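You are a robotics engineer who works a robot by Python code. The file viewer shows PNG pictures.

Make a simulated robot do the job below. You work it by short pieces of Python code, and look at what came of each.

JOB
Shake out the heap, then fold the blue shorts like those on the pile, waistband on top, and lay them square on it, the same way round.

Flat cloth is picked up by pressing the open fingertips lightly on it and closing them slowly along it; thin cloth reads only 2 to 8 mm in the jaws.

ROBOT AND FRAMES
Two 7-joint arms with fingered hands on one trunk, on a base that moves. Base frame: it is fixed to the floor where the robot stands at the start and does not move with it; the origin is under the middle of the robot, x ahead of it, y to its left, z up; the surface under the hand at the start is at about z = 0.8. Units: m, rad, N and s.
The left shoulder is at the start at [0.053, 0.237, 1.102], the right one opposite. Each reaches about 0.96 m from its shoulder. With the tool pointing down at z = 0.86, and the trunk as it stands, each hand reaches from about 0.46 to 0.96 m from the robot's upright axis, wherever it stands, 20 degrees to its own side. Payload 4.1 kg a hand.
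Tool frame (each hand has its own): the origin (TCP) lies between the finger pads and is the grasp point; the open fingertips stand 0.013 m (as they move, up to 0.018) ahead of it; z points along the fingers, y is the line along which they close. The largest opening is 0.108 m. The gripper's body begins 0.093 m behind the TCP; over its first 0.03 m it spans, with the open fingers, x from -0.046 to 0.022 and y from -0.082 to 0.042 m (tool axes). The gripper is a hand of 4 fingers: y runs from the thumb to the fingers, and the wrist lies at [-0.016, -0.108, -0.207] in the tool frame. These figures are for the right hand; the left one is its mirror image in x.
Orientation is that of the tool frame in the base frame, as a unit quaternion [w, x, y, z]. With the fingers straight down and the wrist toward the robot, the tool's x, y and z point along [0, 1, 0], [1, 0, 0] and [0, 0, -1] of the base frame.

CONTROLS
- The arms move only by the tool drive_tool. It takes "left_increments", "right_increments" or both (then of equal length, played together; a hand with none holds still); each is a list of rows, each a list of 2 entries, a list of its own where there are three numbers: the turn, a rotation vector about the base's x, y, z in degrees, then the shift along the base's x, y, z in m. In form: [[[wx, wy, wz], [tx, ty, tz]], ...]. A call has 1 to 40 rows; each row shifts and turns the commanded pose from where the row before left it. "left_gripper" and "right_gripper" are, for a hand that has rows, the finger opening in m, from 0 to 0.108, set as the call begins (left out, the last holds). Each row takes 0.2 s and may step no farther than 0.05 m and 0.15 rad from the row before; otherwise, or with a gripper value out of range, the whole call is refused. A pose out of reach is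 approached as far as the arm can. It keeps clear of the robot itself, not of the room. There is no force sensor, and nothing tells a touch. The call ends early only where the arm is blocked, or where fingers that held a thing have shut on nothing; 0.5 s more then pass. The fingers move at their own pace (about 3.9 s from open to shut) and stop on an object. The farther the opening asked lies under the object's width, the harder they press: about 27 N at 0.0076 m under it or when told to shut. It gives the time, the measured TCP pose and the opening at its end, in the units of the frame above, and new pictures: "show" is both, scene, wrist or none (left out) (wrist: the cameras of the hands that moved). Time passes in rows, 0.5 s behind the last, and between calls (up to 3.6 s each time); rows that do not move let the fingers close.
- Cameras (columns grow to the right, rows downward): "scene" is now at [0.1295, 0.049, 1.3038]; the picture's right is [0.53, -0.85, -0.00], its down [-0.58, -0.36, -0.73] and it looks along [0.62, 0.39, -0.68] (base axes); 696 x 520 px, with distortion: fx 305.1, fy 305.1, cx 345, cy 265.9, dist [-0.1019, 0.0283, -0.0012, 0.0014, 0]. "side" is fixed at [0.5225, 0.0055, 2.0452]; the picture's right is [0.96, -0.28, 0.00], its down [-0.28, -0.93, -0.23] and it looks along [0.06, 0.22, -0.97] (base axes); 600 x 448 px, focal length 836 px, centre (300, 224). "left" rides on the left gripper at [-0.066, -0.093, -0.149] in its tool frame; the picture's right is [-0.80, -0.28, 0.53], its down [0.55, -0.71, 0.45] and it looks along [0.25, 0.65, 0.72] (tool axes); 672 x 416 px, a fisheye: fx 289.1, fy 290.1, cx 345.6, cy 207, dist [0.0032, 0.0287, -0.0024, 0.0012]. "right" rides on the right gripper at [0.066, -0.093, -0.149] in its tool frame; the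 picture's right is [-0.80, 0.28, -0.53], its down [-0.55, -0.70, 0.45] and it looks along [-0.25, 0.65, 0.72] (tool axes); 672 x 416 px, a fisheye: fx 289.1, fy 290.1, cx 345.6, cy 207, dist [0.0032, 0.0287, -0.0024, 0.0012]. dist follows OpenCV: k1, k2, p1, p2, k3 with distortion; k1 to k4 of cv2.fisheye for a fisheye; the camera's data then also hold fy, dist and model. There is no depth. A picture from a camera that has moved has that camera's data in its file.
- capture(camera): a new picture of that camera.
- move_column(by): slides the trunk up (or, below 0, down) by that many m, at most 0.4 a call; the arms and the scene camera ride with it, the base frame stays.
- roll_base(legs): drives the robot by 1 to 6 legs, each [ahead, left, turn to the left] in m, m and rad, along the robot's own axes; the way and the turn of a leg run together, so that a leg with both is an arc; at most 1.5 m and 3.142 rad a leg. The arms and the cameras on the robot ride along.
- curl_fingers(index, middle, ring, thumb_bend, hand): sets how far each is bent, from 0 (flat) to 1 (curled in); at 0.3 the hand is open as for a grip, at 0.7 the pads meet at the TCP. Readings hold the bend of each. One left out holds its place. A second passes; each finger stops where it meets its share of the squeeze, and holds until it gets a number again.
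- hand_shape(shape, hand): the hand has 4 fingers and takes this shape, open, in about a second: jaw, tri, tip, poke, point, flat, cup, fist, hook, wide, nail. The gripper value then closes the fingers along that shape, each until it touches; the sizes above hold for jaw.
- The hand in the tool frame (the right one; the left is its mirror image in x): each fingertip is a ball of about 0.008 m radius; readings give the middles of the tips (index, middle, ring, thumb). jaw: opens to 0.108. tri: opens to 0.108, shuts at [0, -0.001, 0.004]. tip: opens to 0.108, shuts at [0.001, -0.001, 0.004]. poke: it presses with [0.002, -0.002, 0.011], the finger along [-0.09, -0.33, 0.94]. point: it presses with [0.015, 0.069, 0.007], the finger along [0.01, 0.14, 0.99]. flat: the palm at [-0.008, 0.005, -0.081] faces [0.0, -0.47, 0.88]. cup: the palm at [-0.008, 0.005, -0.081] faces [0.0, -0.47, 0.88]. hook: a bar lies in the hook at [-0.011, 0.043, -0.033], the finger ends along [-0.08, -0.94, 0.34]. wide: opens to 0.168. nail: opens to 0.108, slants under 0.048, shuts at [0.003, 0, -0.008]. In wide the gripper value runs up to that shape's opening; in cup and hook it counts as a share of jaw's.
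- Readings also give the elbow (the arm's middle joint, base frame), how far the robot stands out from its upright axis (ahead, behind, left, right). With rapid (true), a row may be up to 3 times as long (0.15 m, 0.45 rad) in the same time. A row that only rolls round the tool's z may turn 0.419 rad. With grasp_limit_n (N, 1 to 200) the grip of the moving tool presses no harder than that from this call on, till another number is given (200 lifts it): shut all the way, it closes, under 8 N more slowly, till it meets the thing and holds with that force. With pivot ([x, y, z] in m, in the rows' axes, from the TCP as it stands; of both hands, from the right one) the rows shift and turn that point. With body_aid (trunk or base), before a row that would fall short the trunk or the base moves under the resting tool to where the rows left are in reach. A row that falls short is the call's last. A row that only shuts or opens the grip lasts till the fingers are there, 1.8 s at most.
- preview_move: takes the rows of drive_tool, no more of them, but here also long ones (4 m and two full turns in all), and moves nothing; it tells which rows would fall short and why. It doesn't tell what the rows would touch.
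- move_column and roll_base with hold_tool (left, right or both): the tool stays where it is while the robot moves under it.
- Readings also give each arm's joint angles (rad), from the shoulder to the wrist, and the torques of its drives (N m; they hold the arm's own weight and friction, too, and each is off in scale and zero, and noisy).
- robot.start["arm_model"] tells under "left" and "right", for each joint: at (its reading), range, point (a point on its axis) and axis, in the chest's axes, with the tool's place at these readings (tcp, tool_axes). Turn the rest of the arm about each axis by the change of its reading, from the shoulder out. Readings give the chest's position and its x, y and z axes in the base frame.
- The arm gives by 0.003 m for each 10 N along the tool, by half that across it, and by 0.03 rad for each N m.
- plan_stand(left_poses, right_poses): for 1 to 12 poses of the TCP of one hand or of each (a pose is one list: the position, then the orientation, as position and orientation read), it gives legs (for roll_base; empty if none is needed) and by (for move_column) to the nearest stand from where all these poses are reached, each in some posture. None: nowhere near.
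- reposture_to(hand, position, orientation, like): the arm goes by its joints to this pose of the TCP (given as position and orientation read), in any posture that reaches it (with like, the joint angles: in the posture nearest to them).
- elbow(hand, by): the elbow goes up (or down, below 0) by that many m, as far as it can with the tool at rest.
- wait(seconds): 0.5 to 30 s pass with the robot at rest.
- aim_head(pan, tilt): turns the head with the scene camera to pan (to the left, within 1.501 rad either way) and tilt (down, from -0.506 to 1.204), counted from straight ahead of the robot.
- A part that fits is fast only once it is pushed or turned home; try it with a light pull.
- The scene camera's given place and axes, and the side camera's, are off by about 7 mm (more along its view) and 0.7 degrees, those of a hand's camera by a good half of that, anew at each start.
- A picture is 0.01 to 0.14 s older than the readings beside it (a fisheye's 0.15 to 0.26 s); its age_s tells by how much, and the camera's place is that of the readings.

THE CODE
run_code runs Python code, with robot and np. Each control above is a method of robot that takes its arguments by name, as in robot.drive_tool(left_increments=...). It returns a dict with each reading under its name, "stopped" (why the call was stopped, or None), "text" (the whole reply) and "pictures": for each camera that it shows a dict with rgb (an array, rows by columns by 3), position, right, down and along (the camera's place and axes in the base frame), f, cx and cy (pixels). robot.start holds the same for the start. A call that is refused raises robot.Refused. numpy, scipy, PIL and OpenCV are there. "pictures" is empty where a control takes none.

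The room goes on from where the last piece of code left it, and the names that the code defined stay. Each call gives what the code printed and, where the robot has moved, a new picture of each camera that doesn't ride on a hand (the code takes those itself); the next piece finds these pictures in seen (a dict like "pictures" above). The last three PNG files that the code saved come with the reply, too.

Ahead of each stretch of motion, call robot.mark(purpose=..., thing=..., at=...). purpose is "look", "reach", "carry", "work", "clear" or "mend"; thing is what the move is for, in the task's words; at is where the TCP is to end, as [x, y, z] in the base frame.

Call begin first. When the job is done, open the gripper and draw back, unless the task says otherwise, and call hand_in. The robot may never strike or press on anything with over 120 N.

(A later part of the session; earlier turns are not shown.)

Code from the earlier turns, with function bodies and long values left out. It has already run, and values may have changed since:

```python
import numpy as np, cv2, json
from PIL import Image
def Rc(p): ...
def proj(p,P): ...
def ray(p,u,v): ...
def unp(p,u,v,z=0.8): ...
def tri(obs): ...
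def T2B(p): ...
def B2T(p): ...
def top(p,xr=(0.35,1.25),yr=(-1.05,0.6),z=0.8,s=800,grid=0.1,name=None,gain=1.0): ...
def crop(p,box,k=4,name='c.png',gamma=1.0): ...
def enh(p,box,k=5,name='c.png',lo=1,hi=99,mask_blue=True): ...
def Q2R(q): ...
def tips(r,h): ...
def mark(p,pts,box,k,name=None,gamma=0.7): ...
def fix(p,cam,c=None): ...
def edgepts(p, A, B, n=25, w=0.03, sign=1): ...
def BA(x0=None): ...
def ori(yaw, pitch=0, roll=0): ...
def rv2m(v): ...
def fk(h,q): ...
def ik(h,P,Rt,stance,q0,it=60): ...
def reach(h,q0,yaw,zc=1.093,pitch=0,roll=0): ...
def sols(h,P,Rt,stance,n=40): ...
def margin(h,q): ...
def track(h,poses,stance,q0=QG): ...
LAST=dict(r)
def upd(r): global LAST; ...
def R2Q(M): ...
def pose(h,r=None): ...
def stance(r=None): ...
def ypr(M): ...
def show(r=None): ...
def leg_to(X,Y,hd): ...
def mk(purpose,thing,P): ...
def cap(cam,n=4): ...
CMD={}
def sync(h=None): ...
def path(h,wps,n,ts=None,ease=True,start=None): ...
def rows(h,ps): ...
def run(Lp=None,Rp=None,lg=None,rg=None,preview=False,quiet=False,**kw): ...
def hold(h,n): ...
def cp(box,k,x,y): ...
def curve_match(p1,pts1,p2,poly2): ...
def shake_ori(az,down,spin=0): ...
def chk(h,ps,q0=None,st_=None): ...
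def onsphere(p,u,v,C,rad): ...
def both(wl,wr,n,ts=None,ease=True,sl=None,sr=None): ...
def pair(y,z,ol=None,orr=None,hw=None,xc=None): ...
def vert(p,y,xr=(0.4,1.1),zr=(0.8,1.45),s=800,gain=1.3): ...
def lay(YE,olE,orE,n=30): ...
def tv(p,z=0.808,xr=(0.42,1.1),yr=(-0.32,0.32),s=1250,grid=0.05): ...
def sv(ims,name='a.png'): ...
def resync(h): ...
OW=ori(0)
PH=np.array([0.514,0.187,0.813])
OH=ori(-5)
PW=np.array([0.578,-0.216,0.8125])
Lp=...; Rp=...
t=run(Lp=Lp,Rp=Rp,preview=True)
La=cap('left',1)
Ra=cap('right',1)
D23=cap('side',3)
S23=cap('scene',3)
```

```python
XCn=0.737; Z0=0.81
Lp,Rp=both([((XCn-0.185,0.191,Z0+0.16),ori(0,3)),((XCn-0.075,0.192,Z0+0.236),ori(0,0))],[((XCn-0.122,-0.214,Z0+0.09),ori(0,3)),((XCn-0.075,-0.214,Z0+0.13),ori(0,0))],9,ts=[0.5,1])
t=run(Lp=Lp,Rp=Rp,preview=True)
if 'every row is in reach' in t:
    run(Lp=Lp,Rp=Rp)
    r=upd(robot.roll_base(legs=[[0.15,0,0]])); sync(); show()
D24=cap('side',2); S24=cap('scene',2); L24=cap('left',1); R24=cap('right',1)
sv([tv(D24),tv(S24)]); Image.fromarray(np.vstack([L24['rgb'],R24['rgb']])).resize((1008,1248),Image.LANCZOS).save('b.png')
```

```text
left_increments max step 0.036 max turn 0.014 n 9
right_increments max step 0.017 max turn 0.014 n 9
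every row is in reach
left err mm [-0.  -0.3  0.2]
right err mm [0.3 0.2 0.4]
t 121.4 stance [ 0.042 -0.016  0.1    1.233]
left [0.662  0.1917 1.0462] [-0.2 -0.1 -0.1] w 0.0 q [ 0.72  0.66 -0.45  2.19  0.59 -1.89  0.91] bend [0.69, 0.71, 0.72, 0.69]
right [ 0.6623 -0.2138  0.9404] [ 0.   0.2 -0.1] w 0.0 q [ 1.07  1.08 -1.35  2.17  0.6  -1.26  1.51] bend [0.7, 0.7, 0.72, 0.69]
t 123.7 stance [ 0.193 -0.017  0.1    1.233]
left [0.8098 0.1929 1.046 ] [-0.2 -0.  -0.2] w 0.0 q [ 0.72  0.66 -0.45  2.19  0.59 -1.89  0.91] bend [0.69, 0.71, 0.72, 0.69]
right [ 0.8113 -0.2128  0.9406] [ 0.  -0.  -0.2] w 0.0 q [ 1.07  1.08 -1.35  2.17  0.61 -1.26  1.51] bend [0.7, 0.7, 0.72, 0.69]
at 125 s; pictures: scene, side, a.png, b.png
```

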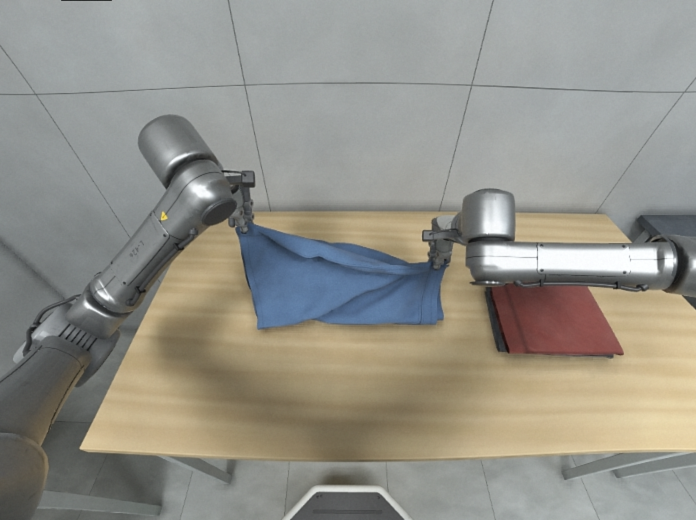

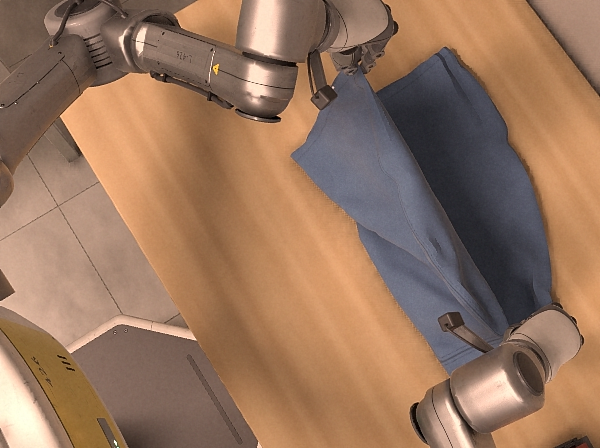

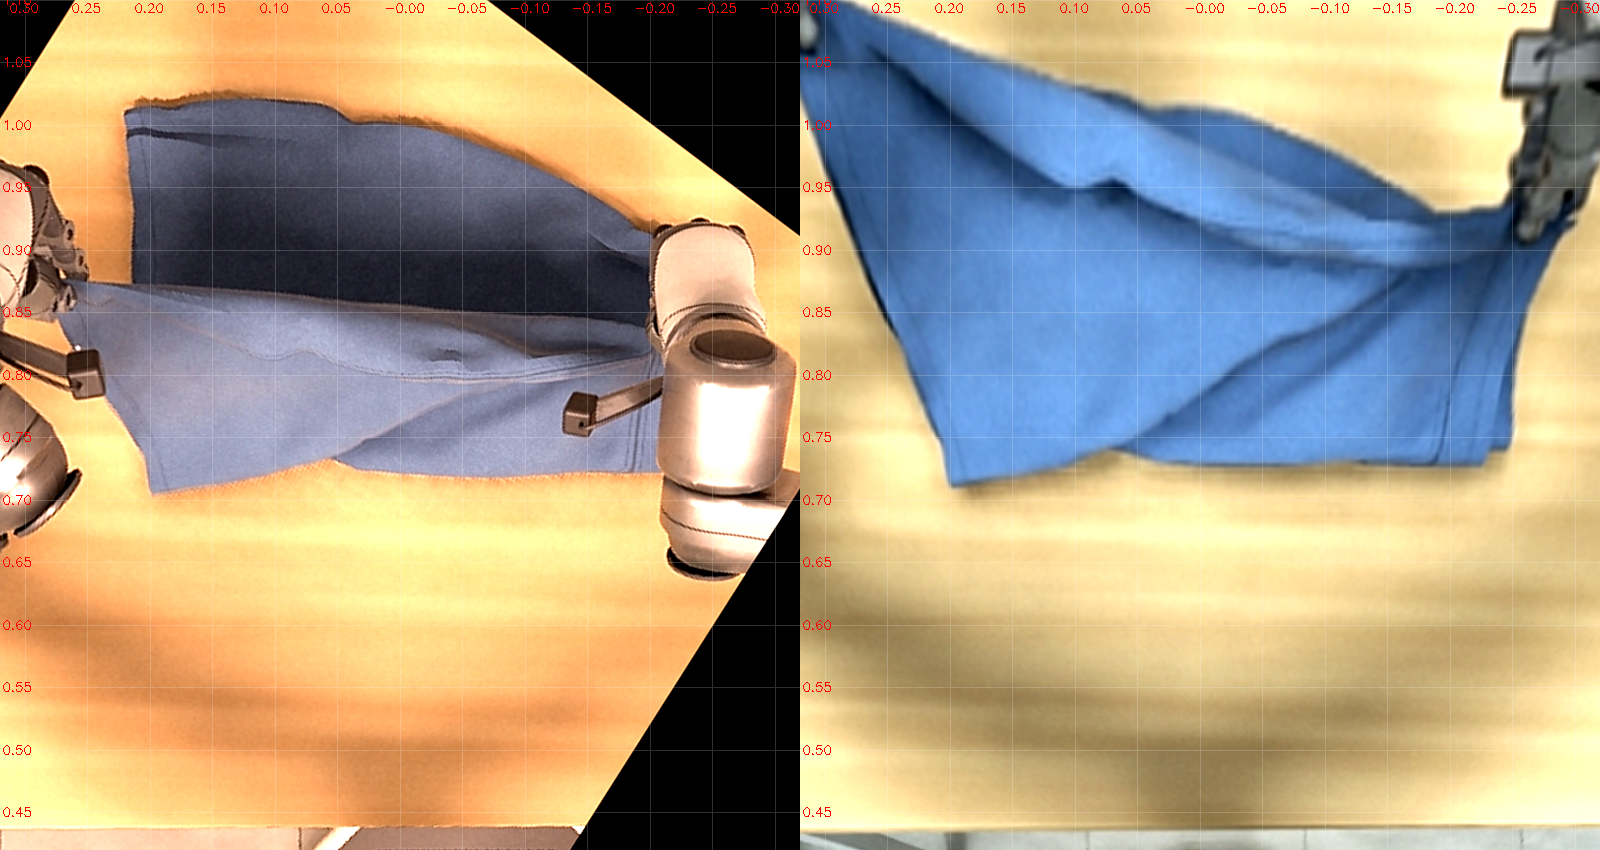

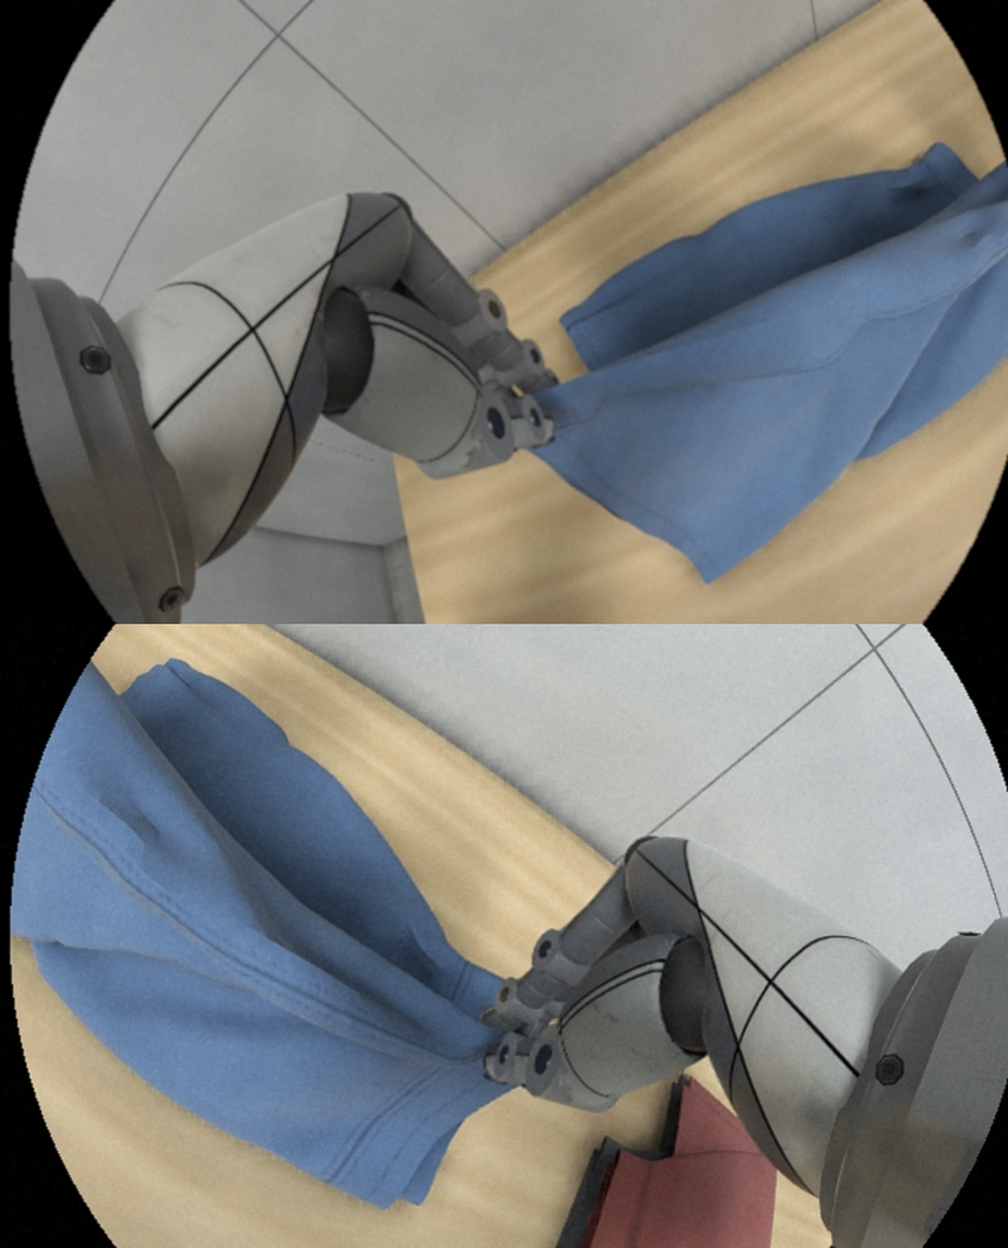

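```python
for pit in(-45,-60,-75):
    Lp,Rp=both([((0.885,0.192,1.0),ori(0,pit))],[((0.84,-0.212,0.912),ori(0,pit))],12)
    print(pit); t=run(Lp=Lp,Rp=Rp,preview=True); chk('left',Lp); chk('right',Rp)
```

```text
-45
left_increments max step 0.009 max turn 0.084 n 12
right_increments max step 0.004 max turn 0.084 n 12
every row is in reach
left err 0.000 margin 0.03 q_end [ 1.16  0.53 -0.66  1.13  1.15 -1.98  0.65] elbow [0.64 0.32 1.15] wrist [0.95 0.21 1.22]
right err 0.000 margin 0.37 q_end [ 1.27  0.75 -1.3   1.38  1.58 -1.51  0.86] elbow [ 0.62 -0.42  1.2 ] wrist [ 0.91 -0.23  1.13]
-60
left_increments max step 0.009 max turn 0.111 n 12
right_increments max step 0.004 max turn 0.111 n 12
every row is in reach
left err 0.000 margin 0.03 q_end [ 1.44  0.34 -1.03  0.4   1.44 -1.94  0.33] elbow [0.66 0.22 1.22] wrist [1.01 0.21 1.2 ]
right err 0.000 margin 0.28 q_end [ 1.3   0.56 -1.29  0.96  1.72 -1.73  0.64] elbow [ 0.65 -0.35  1.18] wrist [ 0.96 -0.23  1.11]
-75
left_increments max step 0.009 max turn 0.139 n 12
right_increments max step 0.004 max turn 0.139 n 12
left hand would fall short: row 10, 11, 12 (row 10: joint 6 at its end (1 is at the shoulder); short by 0.004 m and 0.052 rad; no clear posture reaches the last pose from here; it does with the base 0.1 m ahead and 0.0 to the left and the trunk moved by -0.15; it does with the tool turned by [0.14, -0.506, 0.0] rad about the base axes; with body_aid the robot looks for a place from which the rows are in reach)
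right hand would fall short: row 12 (row 12: the arm is stretched; short by 0.002 m and 0.07 rad; no clear posture reaches the last pose from here; it does with the base 0.1 m ahead and 0.0 to the left; it does with the tool turned by [0.192, -0.332, -0.367] rad about the base axes; with body_aid the robot looks for a place from which the rows are in reach)
left err 0.044 margin 0.03 q_end [ 1.5   0.35 -1.54  0.37  1.99 -1.98  0.32] elbow [0.66 0.21 1.23] wrist [1.   0.21 1.17]
right err 0.018 margin 0.03 q_end [ 1.32  0.28 -1.18  0.36  1.6  -1.98  0.35] elbow [ 0.65 -0.24  1.16] wrist [ 0.99 -0.23  1.08]
at 125 s; pictures: scene, side
```

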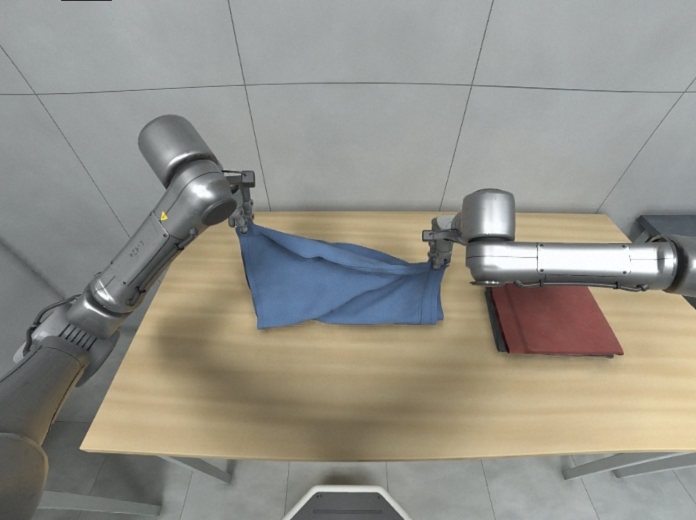

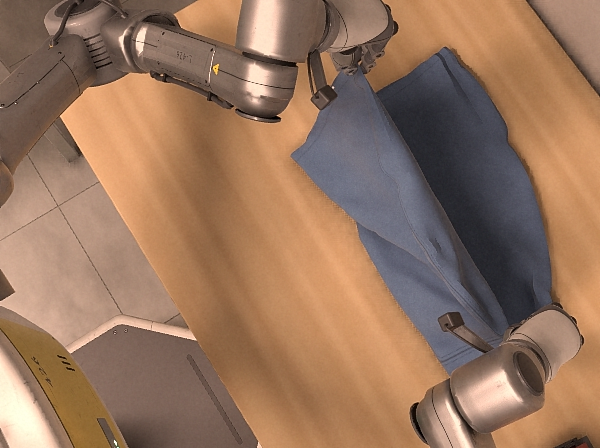

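```python
Lp,Rp=both([((0.88,0.192,1.005),ori(0,-56))],[((0.84,-0.213,0.912),ori(0,-60))],10)
t=run(Lp=Lp,Rp=Rp,preview=True)
if 'every row is in reach' in t: run(Lp=Lp,Rp=Rp)
D24=cap('side',2); S24=cap('scene',2); L24=cap('left',1); R24=cap('right',1)
enh(S24,(210,190,480,350),5,'a.png'); Image.fromarray(np.vstack([L24['rgb'],R24['rgb']])).resize((1008,1248),Image.LANCZOS).save('b.png')
```

```text
left_increments max step 0.01 max turn 0.124 n 10
right_increments max step 0.005 max turn 0.133 n 10
every row is in reach
left err mm [-0.2  0.9 -0.7]
right err mm [1.2 0.3 0.3]
t 127.8 stance [ 0.193 -0.017  0.1    1.233]
left [0.8798 0.1929 1.0043] [ -0.1 -55.9  -0. ] w 0.0 q [ 1.37  0.57 -1.08  0.9   1.58 -1.89  0.6 ] bend [0.69, 0.71, 0.72, 0.69]
right [ 0.8412 -0.2127  0.9123] [  0.4 -60.    0.5] w 0.0 q [ 1.32  0.59 -1.33  1.    1.76 -1.7   0.66] bend [0.7, 0.71, 0.72, 0.7]
at 128 s; pictures: scene, side, a.png, b.png
```

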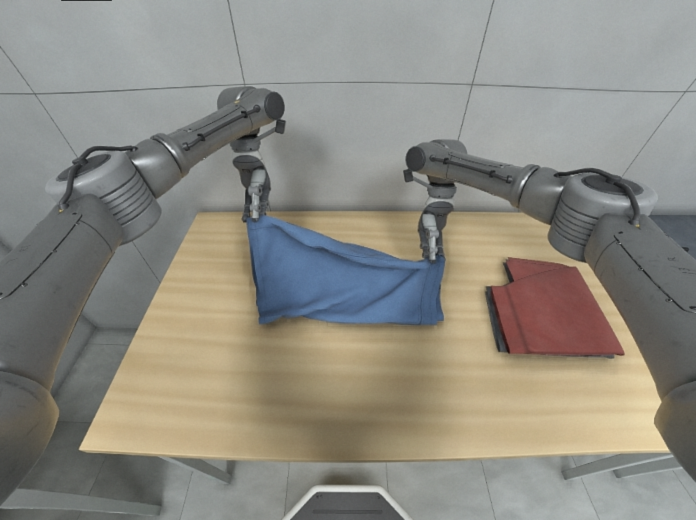

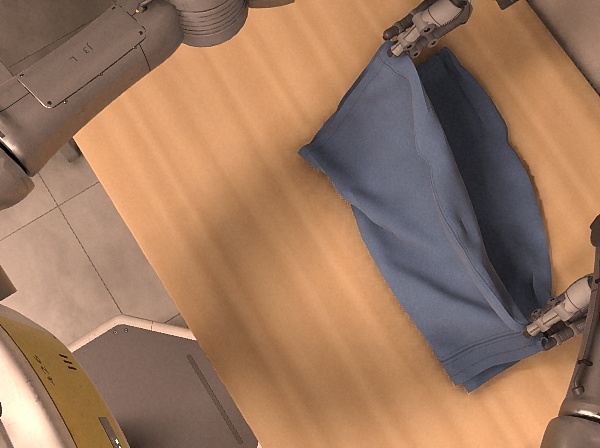

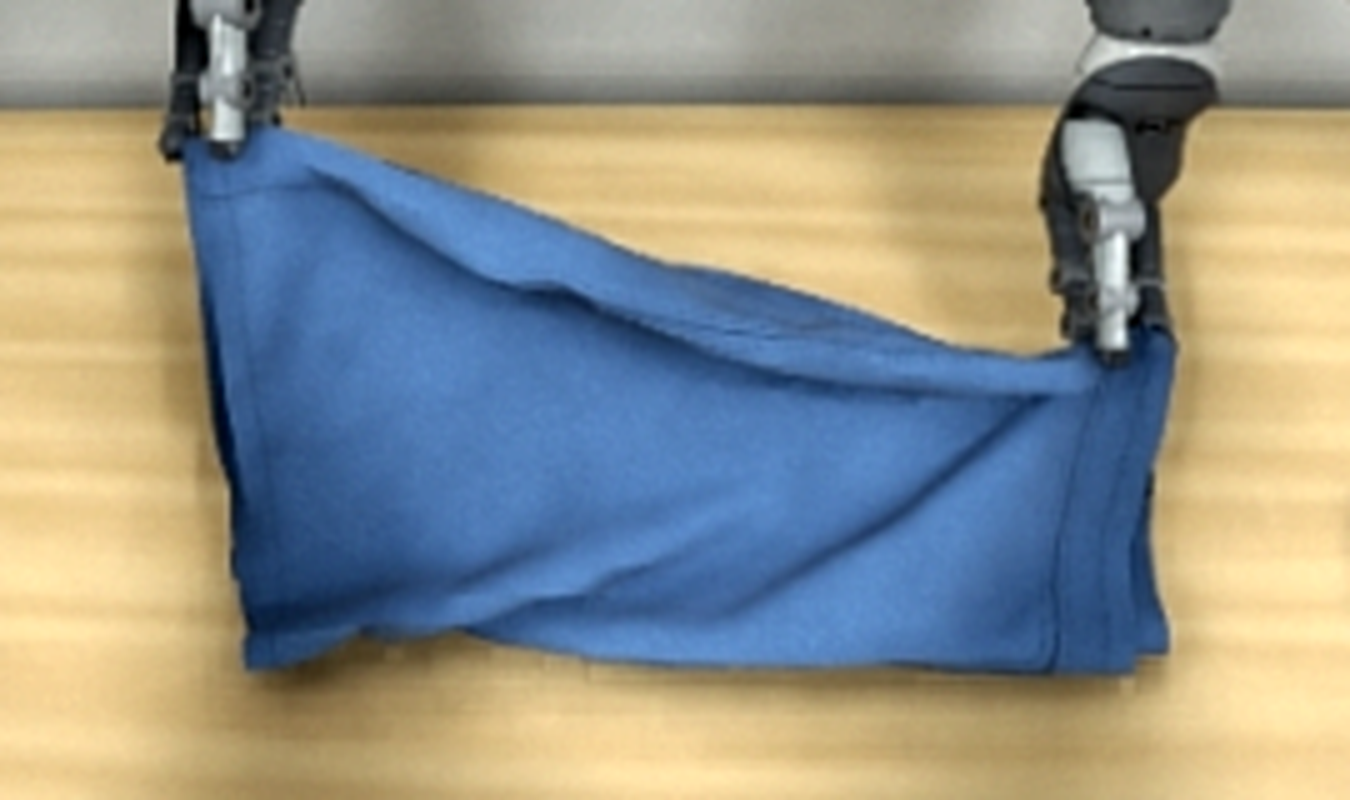

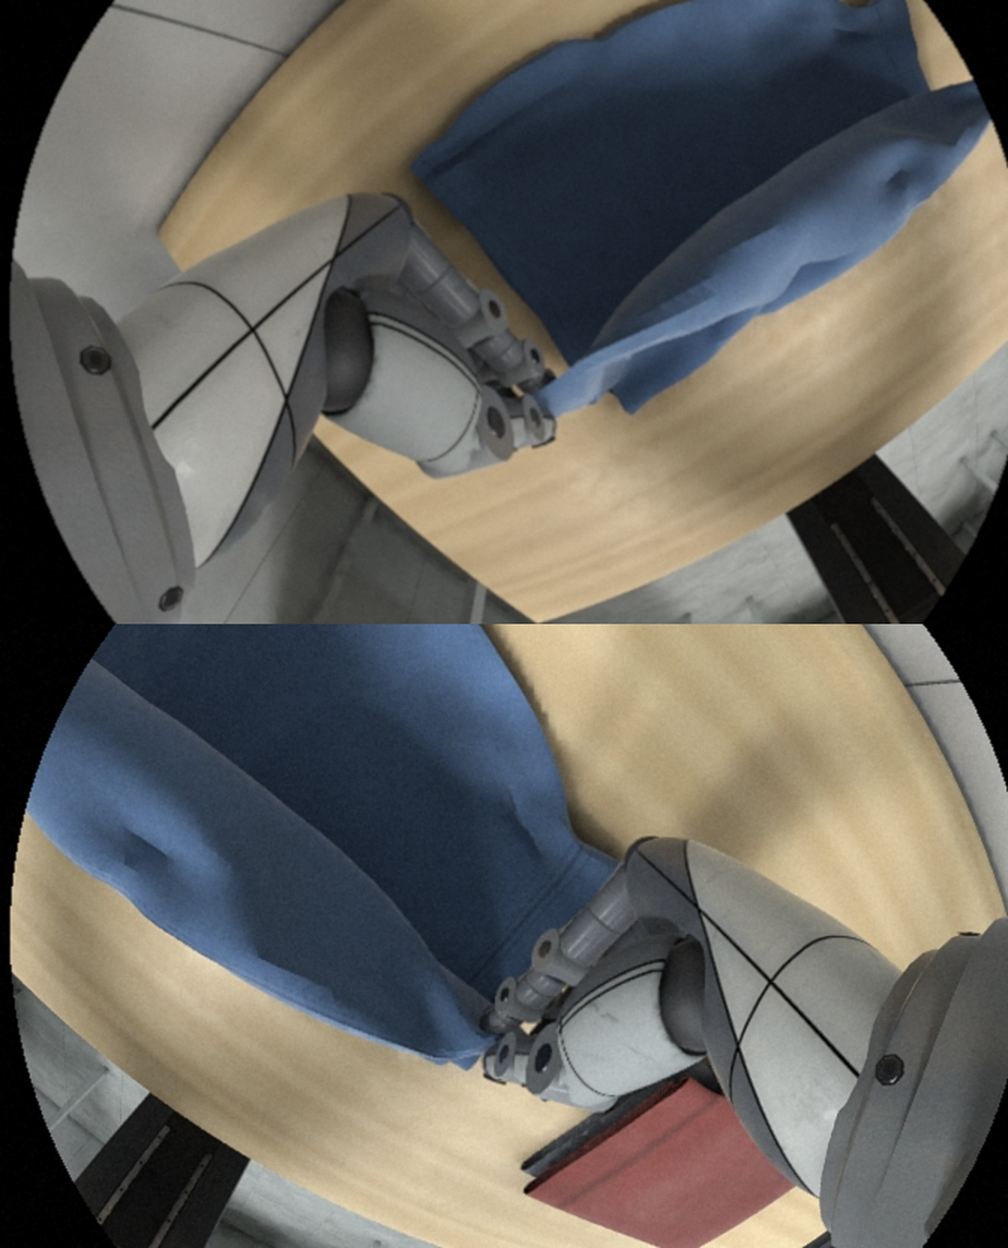

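```python
EL=np.array([0.992,0.192,0.836]); ER=np.array([0.897,-0.215,0.834])
Lp,Rp=both([((0.94,0.192,0.93),ori(0,-42)),((0.978,0.192,0.868),ori(0,-30)),(EL,ori(0,-24))],[((0.87,-0.214,0.88),ori(0,-55)),((0.89,-0.215,0.85),ori(0,-48)),(ER,ori(0,-44))],12,ts=[0.45,0.8,1])
t=run(Lp=Lp,Rp=Rp,preview=True); chk('left',Lp); chk('right',Rp)
if 'every row is in reach' in t: run(Lp=Lp,Rp=Rp)
D25=cap('side',3); S25=cap('scene',3); L25=cap('left',1); R25=cap('right',1)
sv([tv(D25,0.815),tv(S25,0.815)]); Image.fromarray(np.vstack([L25['rgb'],R25['rgb']])).resize((1008,1248),Image.LANCZOS).save('b.png')
```

```text
left_increments max step 0.023 max turn 0.064 n 12
right_increments max step 0.011 max turn 0.037 n 12
every row is in reach
left err 0.000 margin 0.15 q_end [ 1.21  0.42 -1.18  0.69  1.24 -1.16  0.51] elbow [0.64 0.27 1.14] wrist [0.97 0.21 1.07]
right err 0.000 margin 0.31 q_end [ 1.26  0.5  -1.38  0.87  1.57 -1.39  0.59] elbow [ 0.64 -0.33  1.15] wrist [ 0.96 -0.23  1.06]
left err mm [-0.1  0.5 -0.5]
right err mm [0.5 0.1 0.2]
t 131.8 stance [ 0.193 -0.017  0.1    1.234]
left [0.9919 0.1925 0.8355] [  0.  -24.   -0.2] w 0.0 q [ 1.2   0.46 -1.17  0.77  1.22 -1.18  0.55] bend [0.68, 0.71, 0.72, 0.7]
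right [ 0.8975 -0.2149  0.8342] [  0.1 -44.    0. ] w 0.0 q [ 1.25  0.53 -1.35  0.92  1.55 -1.4   0.61] bend [0.7, 0.71, 0.72, 0.7]
at 132 s; pictures: scene, side, a.png, b.png
```

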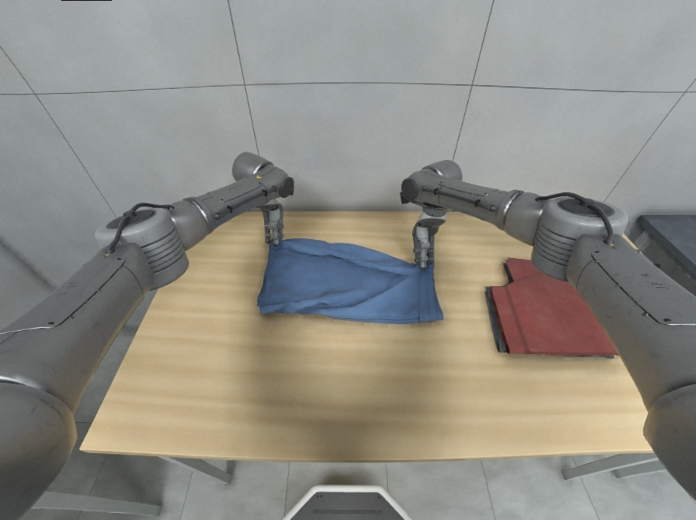

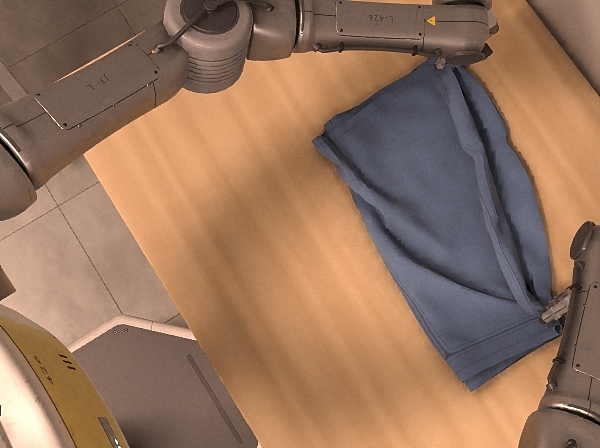

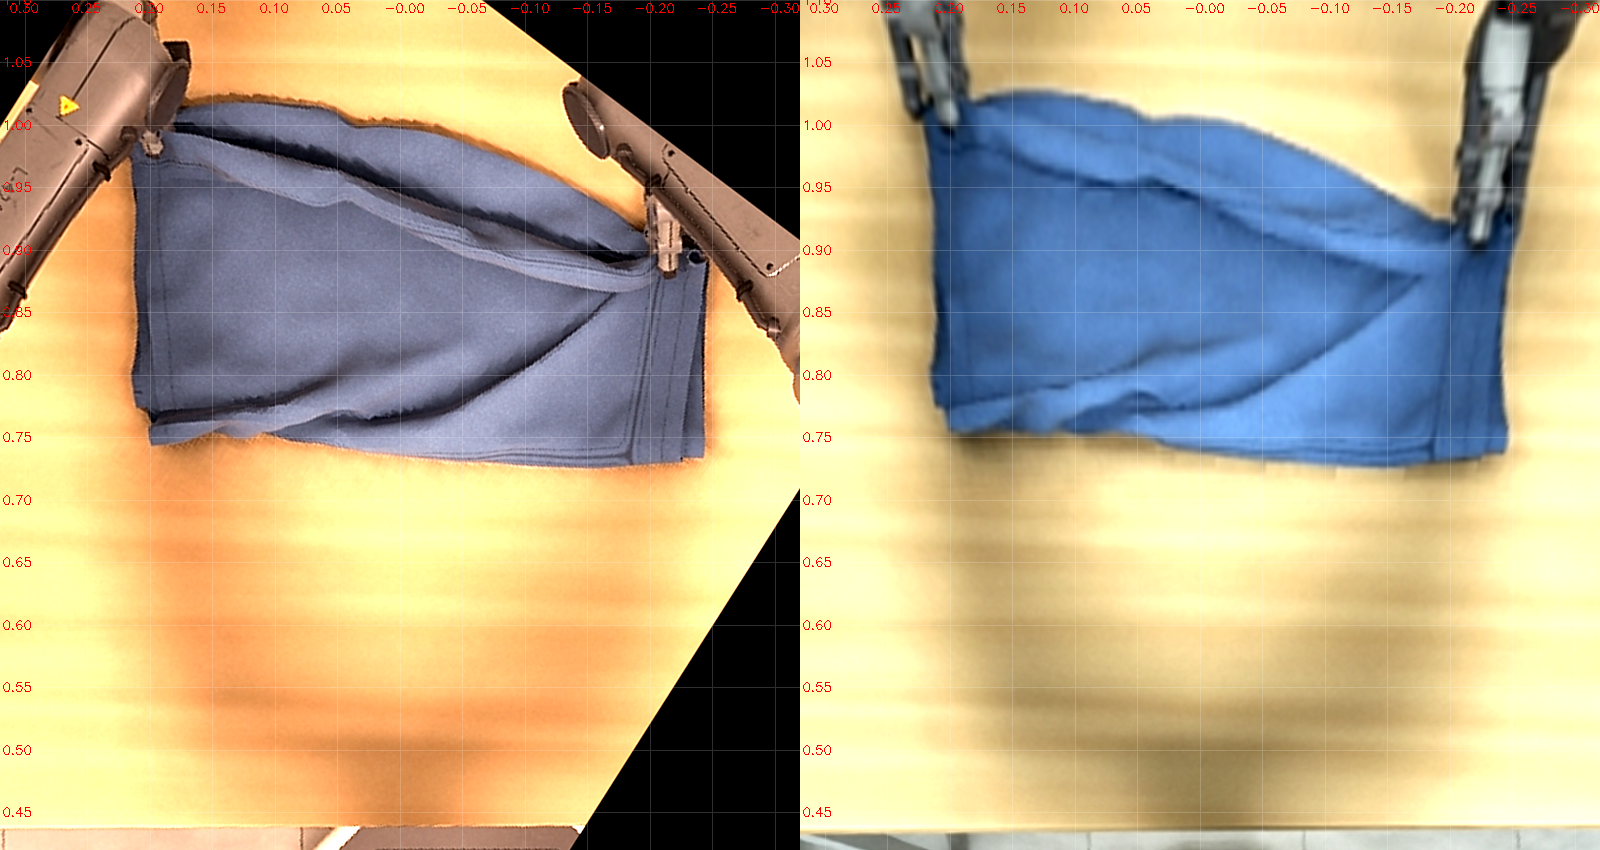

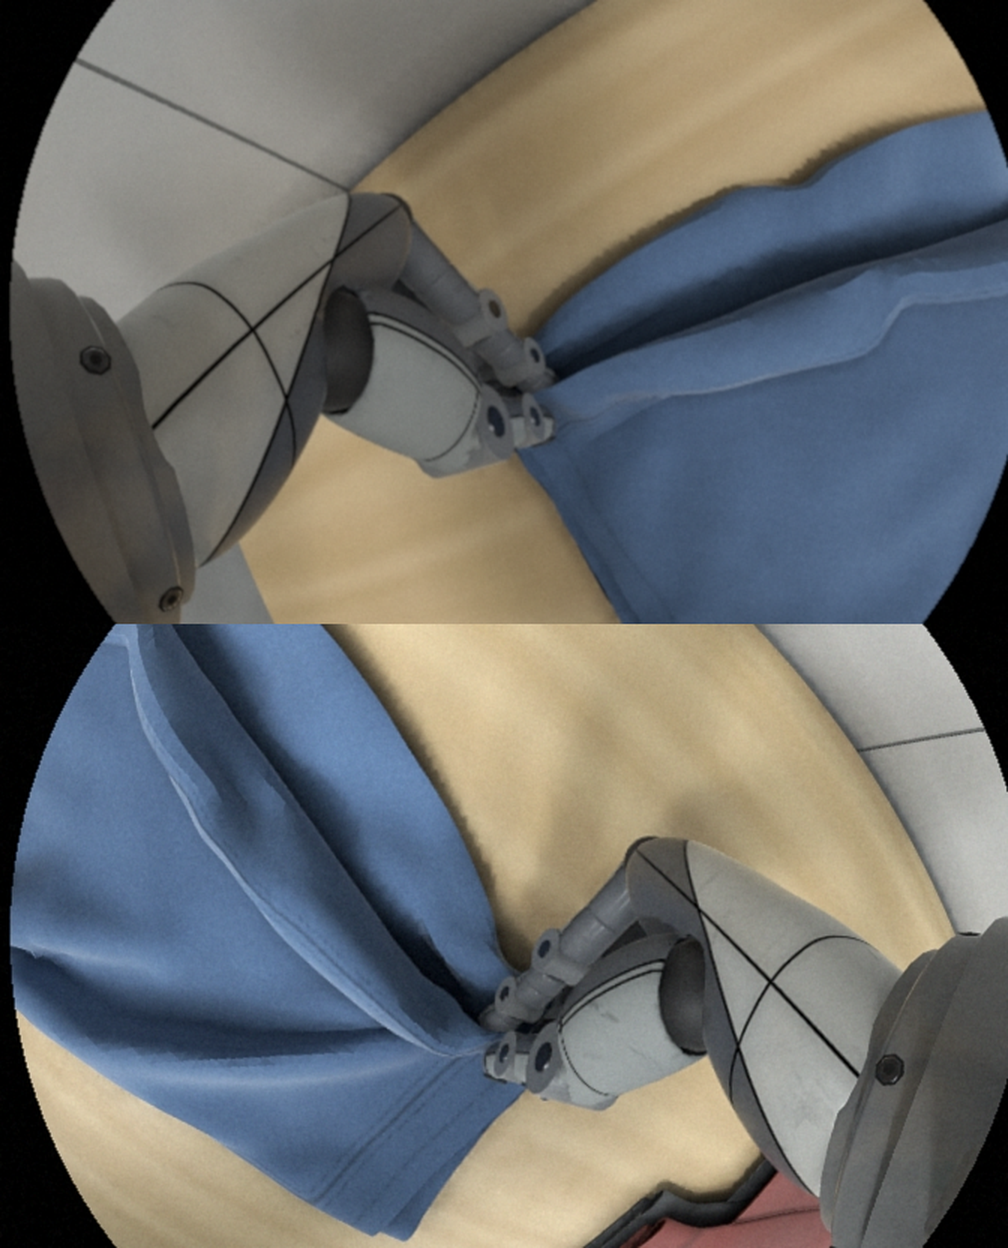

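```python
mk('reach','blue shorts, upturned side seam',(0.94,0.01,0.84))
pl_,ml_=CMD['left']
Lp=hold('left',4)+path('left',[(pl_+[0.010,0.002,0.028],ori(0,-20)),(pl_+[0.0,-0.02,0.075],ori(-5,-12)),((0.945,0.02,0.915),ori(-12,0))],11,ts=[0.28,0.55,1])
t=run(Lp=Lp,preview=True)
if 'every row is in reach' in t: run(Lp=Lp,lg=0.05)
D26=cap('side',3); S26=cap('scene',3); L26=cap('left',2); R26=cap('right',2)
sv([tv(D26,0.815),tv(S26,0.815)]); Image.fromarray(np.vstack([L26['rgb'],R26['rgb']])).resize((1344,1664),Image.LANCZOS).save('b.png')
```

```text
left_increments max step 0.037 max turn 0.07 n 15
every row is in reach
left err mm [-0.1  0.2  0. ]
t 136.9 stance [ 0.193 -0.017  0.1    1.233]
left [0.9449 0.0202 0.915 ] [-11.9  -0.2   0. ] w 0.0501 q [ 1.13  0.56 -1.21  1.54  0.68 -1.16  1.09] bend [0.51, 0.51, 0.51, 0.52]
right [ 0.8976 -0.2148  0.8342] [  0.1 -44.    0. ] w 0.0 q [ 1.25  0.53 -1.35  0.92  1.55 -1.4   0.61] bend [0.7, 0.71, 0.72, 0.7]
at 137 s; pictures: scene, side, a.png, b.png
```

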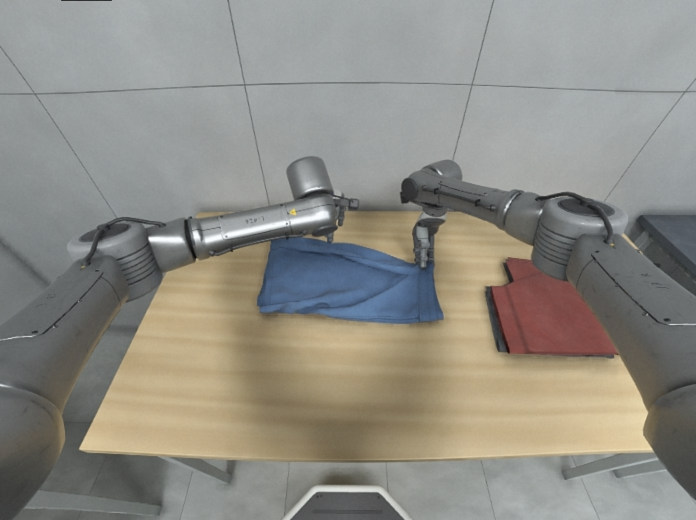

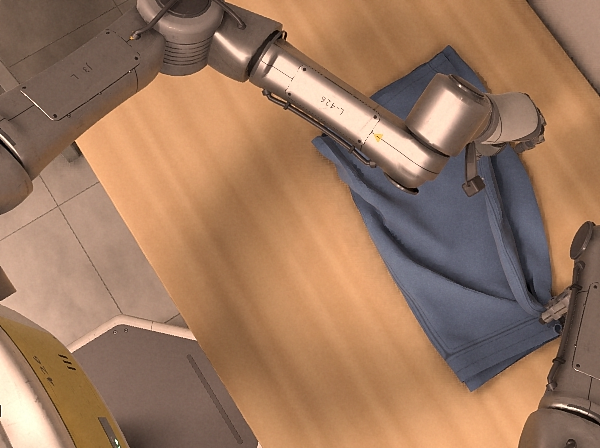

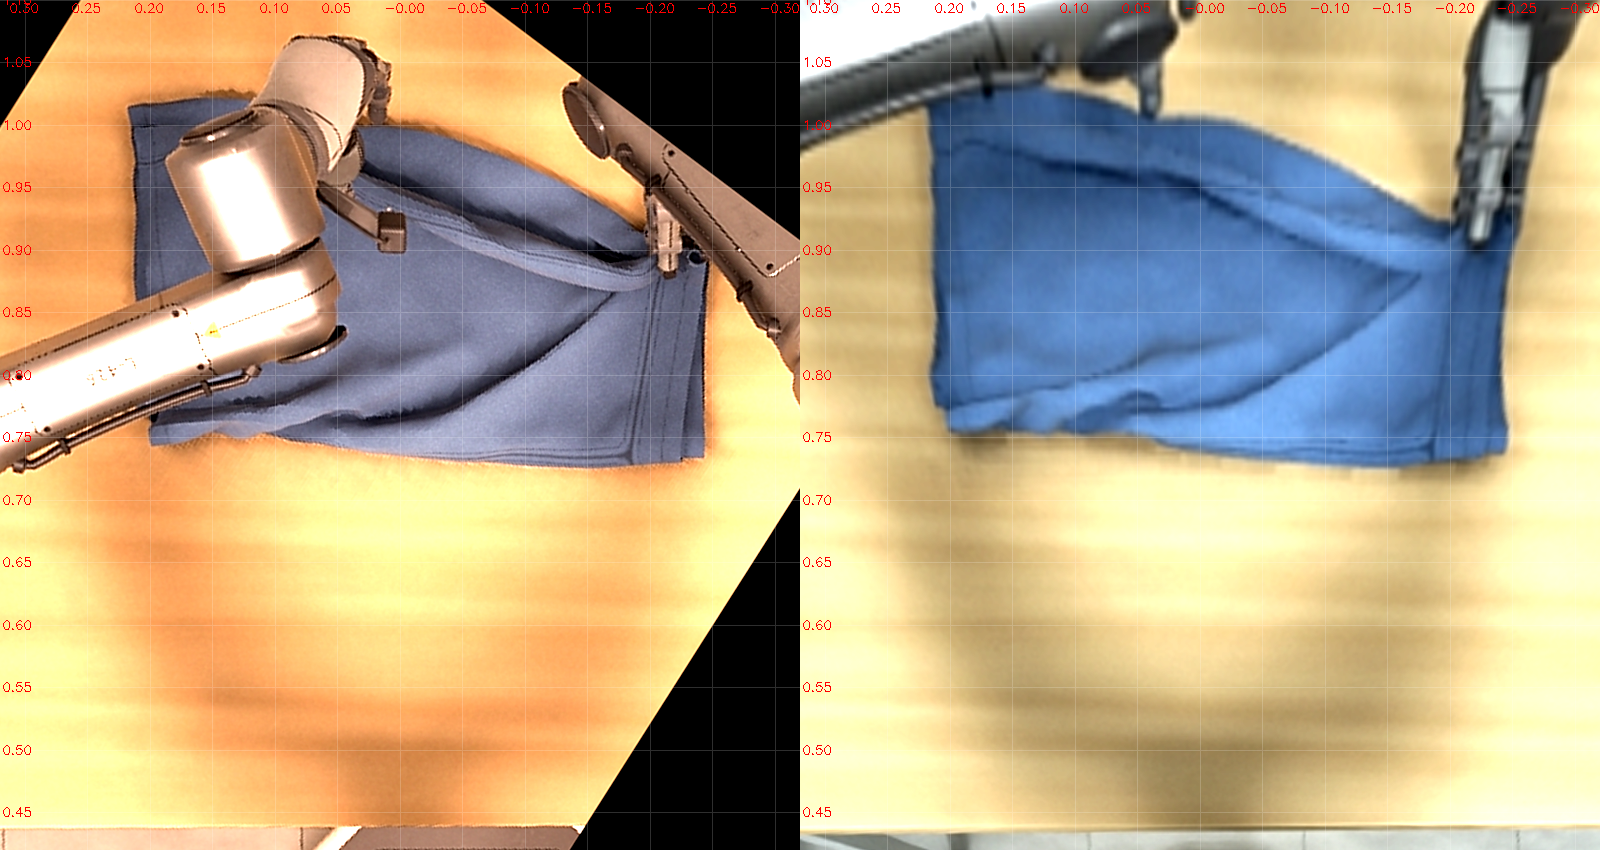

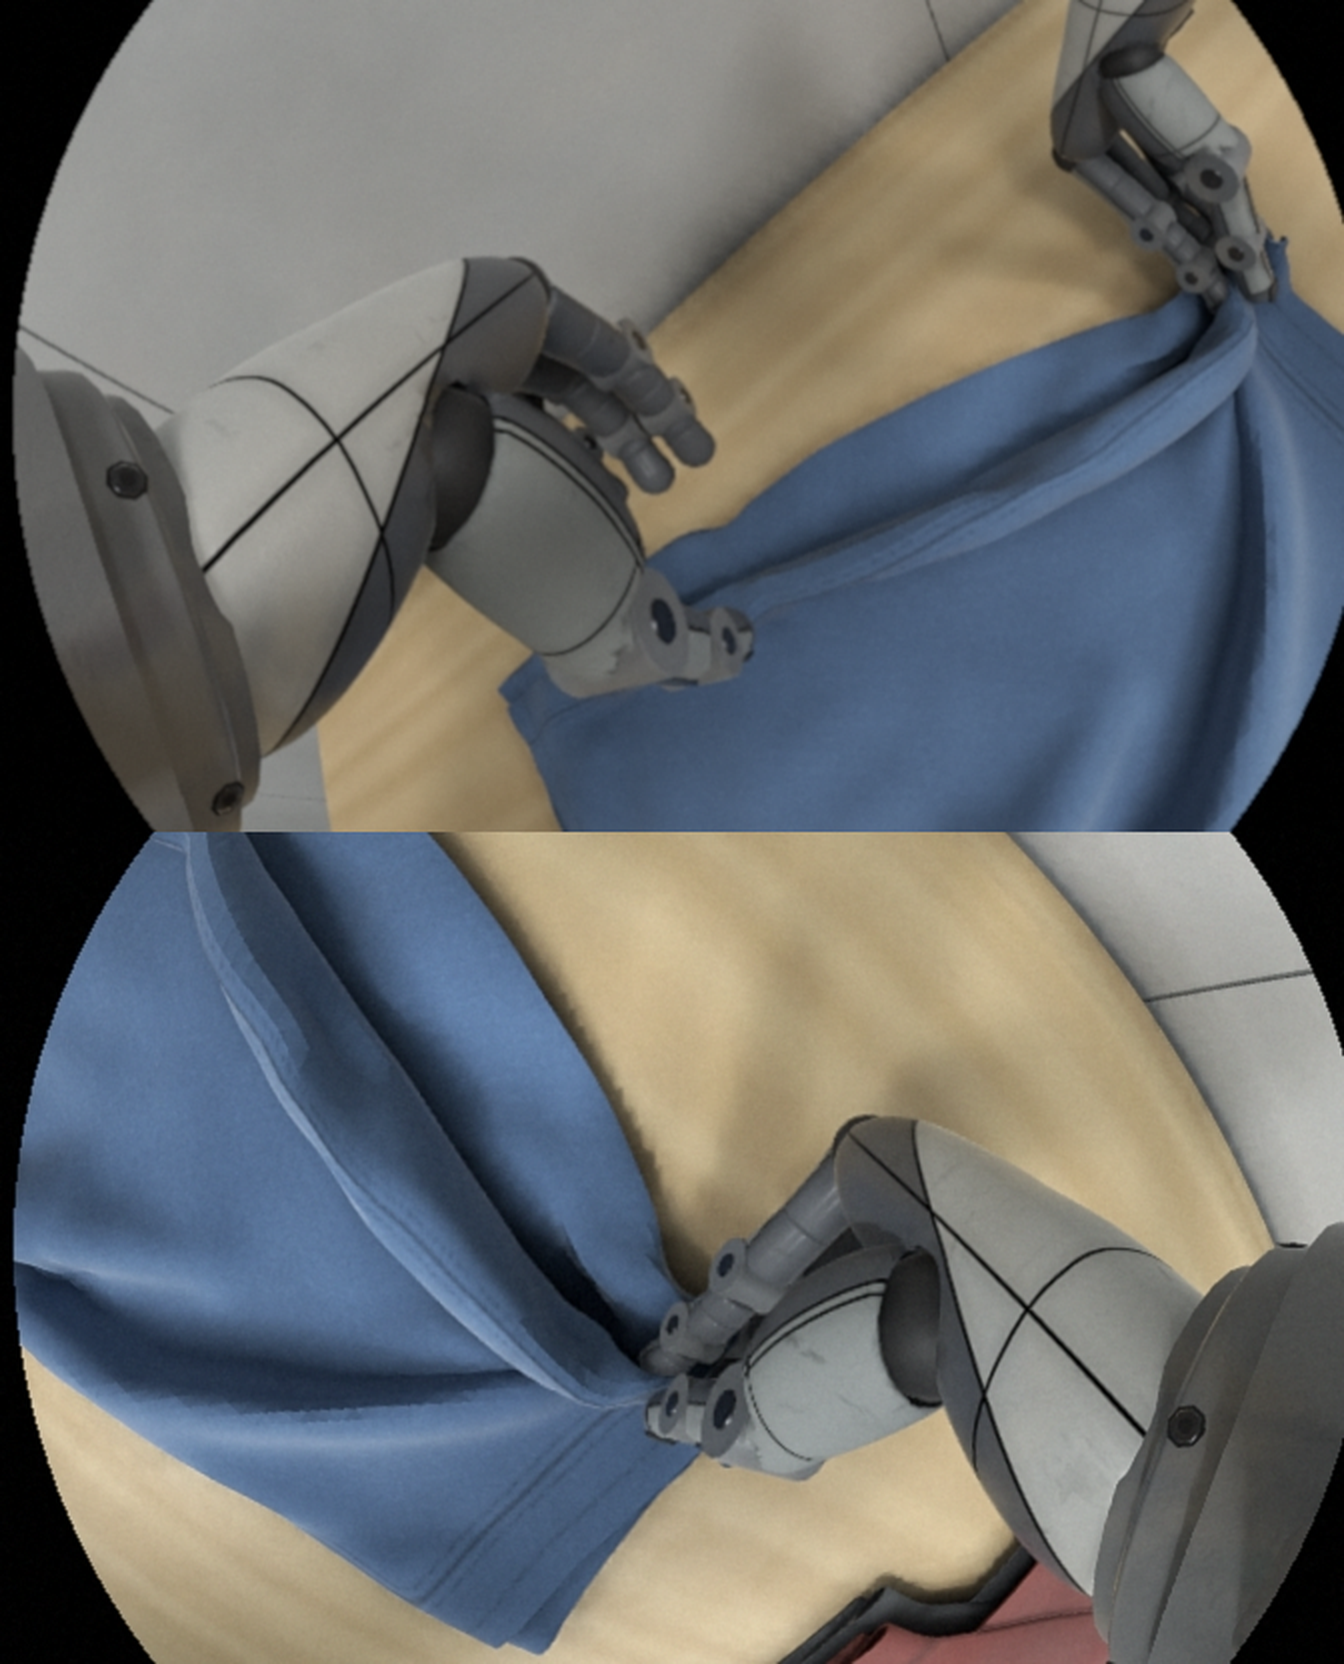

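```python
h2=lambda x,y:(x/2-.25,y/2-.25)
hr=lambda x,y:(x/2-.25,(y-832)/2-.25)
def tvp(p,px,py,z=0.815,xr=(0.42,1.1),yr=(-0.32,0.32),s=1250): return tuple(proj(p,T2B([xr[1]-py/s,yr[1]-px/s,z])))
nearL=[h2(*a) for a in[(760,620),(880,580),(960,555),(1050,517),(1150,455),(1240,385)]]
nearD=[tvp(D26,*a) for a in[(380,200),(412,222),(450,240),(500,262),(550,280),(620,291)]]
nearS=[tvp(S26,a-800,b) for a,b in[(1050,160),(1130,173),(1190,185),(1250,218),(1310,245),(1380,268),(1420,275)]]
print('near edge L-S'); curve_match(L26,nearL,S26,nearS)
print('near edge L-R'); curve_match(L26,nearL,R26,[hr(*a) for a in[(185,850),(195,930),(222,1000),(280,1105),(360,1230),(440,1310),(540,1388),(600,1408)]])
print('near edge D-S'); curve_match(D26,nearD,S26,nearS)
print('far base R at z'); 
for a in[(240,850),(300,950),(380,1060),(470,1210)]: print([B2T(unp(R26,*hr(*a),z)).round(3) for z in(0.815,0.825)])
print('near edge R'); 
for a in[(185,850),(222,1000),(280,1105),(360,1230)]: print([B2T(unp(R26,*hr(*a),z)).round(3) for z in(0.835,0.845)])
```

```text
near edge L-S
   [0.945 0.044 0.829] [0.0002, 0.0002]
   [ 0.92  -0.009  0.838] [0.0003, 0.0003]
   [ 0.906 -0.039  0.836] [0.0, 0.0]
   [ 0.891 -0.076  0.834] [0.0004, 0.0004]
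   [ 0.877 -0.122  0.832] [0.0006, 0.0006]
   [ 0.865 -0.172  0.833] [0.0006, 0.0006]
near edge L-R
   [0.945 0.044 0.829] [0.0001, 0.0001]
   [ 0.919 -0.009  0.842] [0.0004, 0.0004]
   [ 0.905 -0.039  0.838] [0.0001, 0.0001]
   [ 0.891 -0.074  0.837] [0.0004, 0.0004]
   [ 0.877 -0.119  0.838] [0.0004, 0.0004]
   [ 0.865 -0.177  0.827] [0.0005, 0.0005]
near edge D-S
   [0.933 0.014 0.836] [0.0002, 0.0002]
   [ 0.913 -0.013  0.844] [0.0001, 0.0001]
   [ 0.899 -0.042  0.841] [0.0001, 0.0001]
   [ 0.882 -0.081  0.84 ] [0.0003, 0.0003]
   [ 0.868 -0.12   0.841] [0.0005, 0.0005]
   [ 0.863 -0.173  0.834] [0.0024, 0.0024]
far base R at z
[array([0.957, 0.033, 0.815]), array([0.956, 0.024, 0.825])]
[array([ 0.939, -0.019,  0.815]), array([ 0.939, -0.025,  0.825])]
[array([ 0.924, -0.071,  0.815]), array([ 0.925, -0.074,  0.825])]
[array([ 0.9  , -0.126,  0.815]), array([ 0.902, -0.127,  0.825])]
near edge R
[array([0.945, 0.037, 0.835]), array([0.945, 0.027, 0.845])]
[array([ 0.912, -0.016,  0.835]), array([ 0.913, -0.023,  0.845])]
[array([ 0.896, -0.056,  0.835]), array([ 0.899, -0.062,  0.845])]
[array([ 0.879, -0.101,  0.835]), array([ 0.883, -0.104,  0.845])]
at 137 s; pictures: none, as the robot has not moved
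```

```python
PG=np.array([0.925,-0.024,0.833]); OG=ori(-22)
mk('reach','blue shorts, upturned side seam',PG)
run(Lp=path('left',[(PG+[0.002,0.004,0.03],OG),(PG,OG)],6),quiet=True)
La=cap('left',1)
run(Lp=hold('left',8),lg=0.0,quiet=True); print(LAST['left_gripper_width'],LAST['left_fingertips'])
PG2=np.array([0.982,-0.036,0.836])
mk('work','blue shorts: lay the side seam flat',PG2)
run(Lp=path('left',[(PG+[0.018,-0.004,0.018],ori(-22,-8)),(PG2,ori(-18,-22))],6))
D27=cap('side',3); S27=cap('scene',3); L27=cap('left',2); R27=cap('right',2)
sv([tv(D27,0.815),tv(S27,0.815)]); Image.fromarray(np.vstack([La['rgb'],L27['rgb'],R27['rgb']])).resize((1008,1872),Image.LANCZOS).save('b.png')
```

```text
0.0 [[-0.0103, 0.0035, 0.0049], [0.0113, 0.0005, 0.0044], [0.0283, 0.0006, 0.0], [-0.0009, -0.0091, 0.0042]]
left err mm [-2.6 -0.8  3.8]
t 145.3 stance [ 0.193 -0.017  0.1    1.233]
left [ 0.9794 -0.0368  0.8398] [-18.6 -19.9   0. ] w 0.0 q [ 1.35  0.05 -1.26  0.5   1.25 -1.07  0.4 ] bend [0.69, 0.71, 0.72, 0.7]
right [ 0.8977 -0.2157  0.834 ] [  0.1 -44.    0.1] w 0.0 q [ 1.25  0.53 -1.35  0.92  1.55 -1.4   0.62] bend [0.7, 0.71, 0.72, 0.7]
at 145 s; pictures: scene, side, a.png, b.png
```

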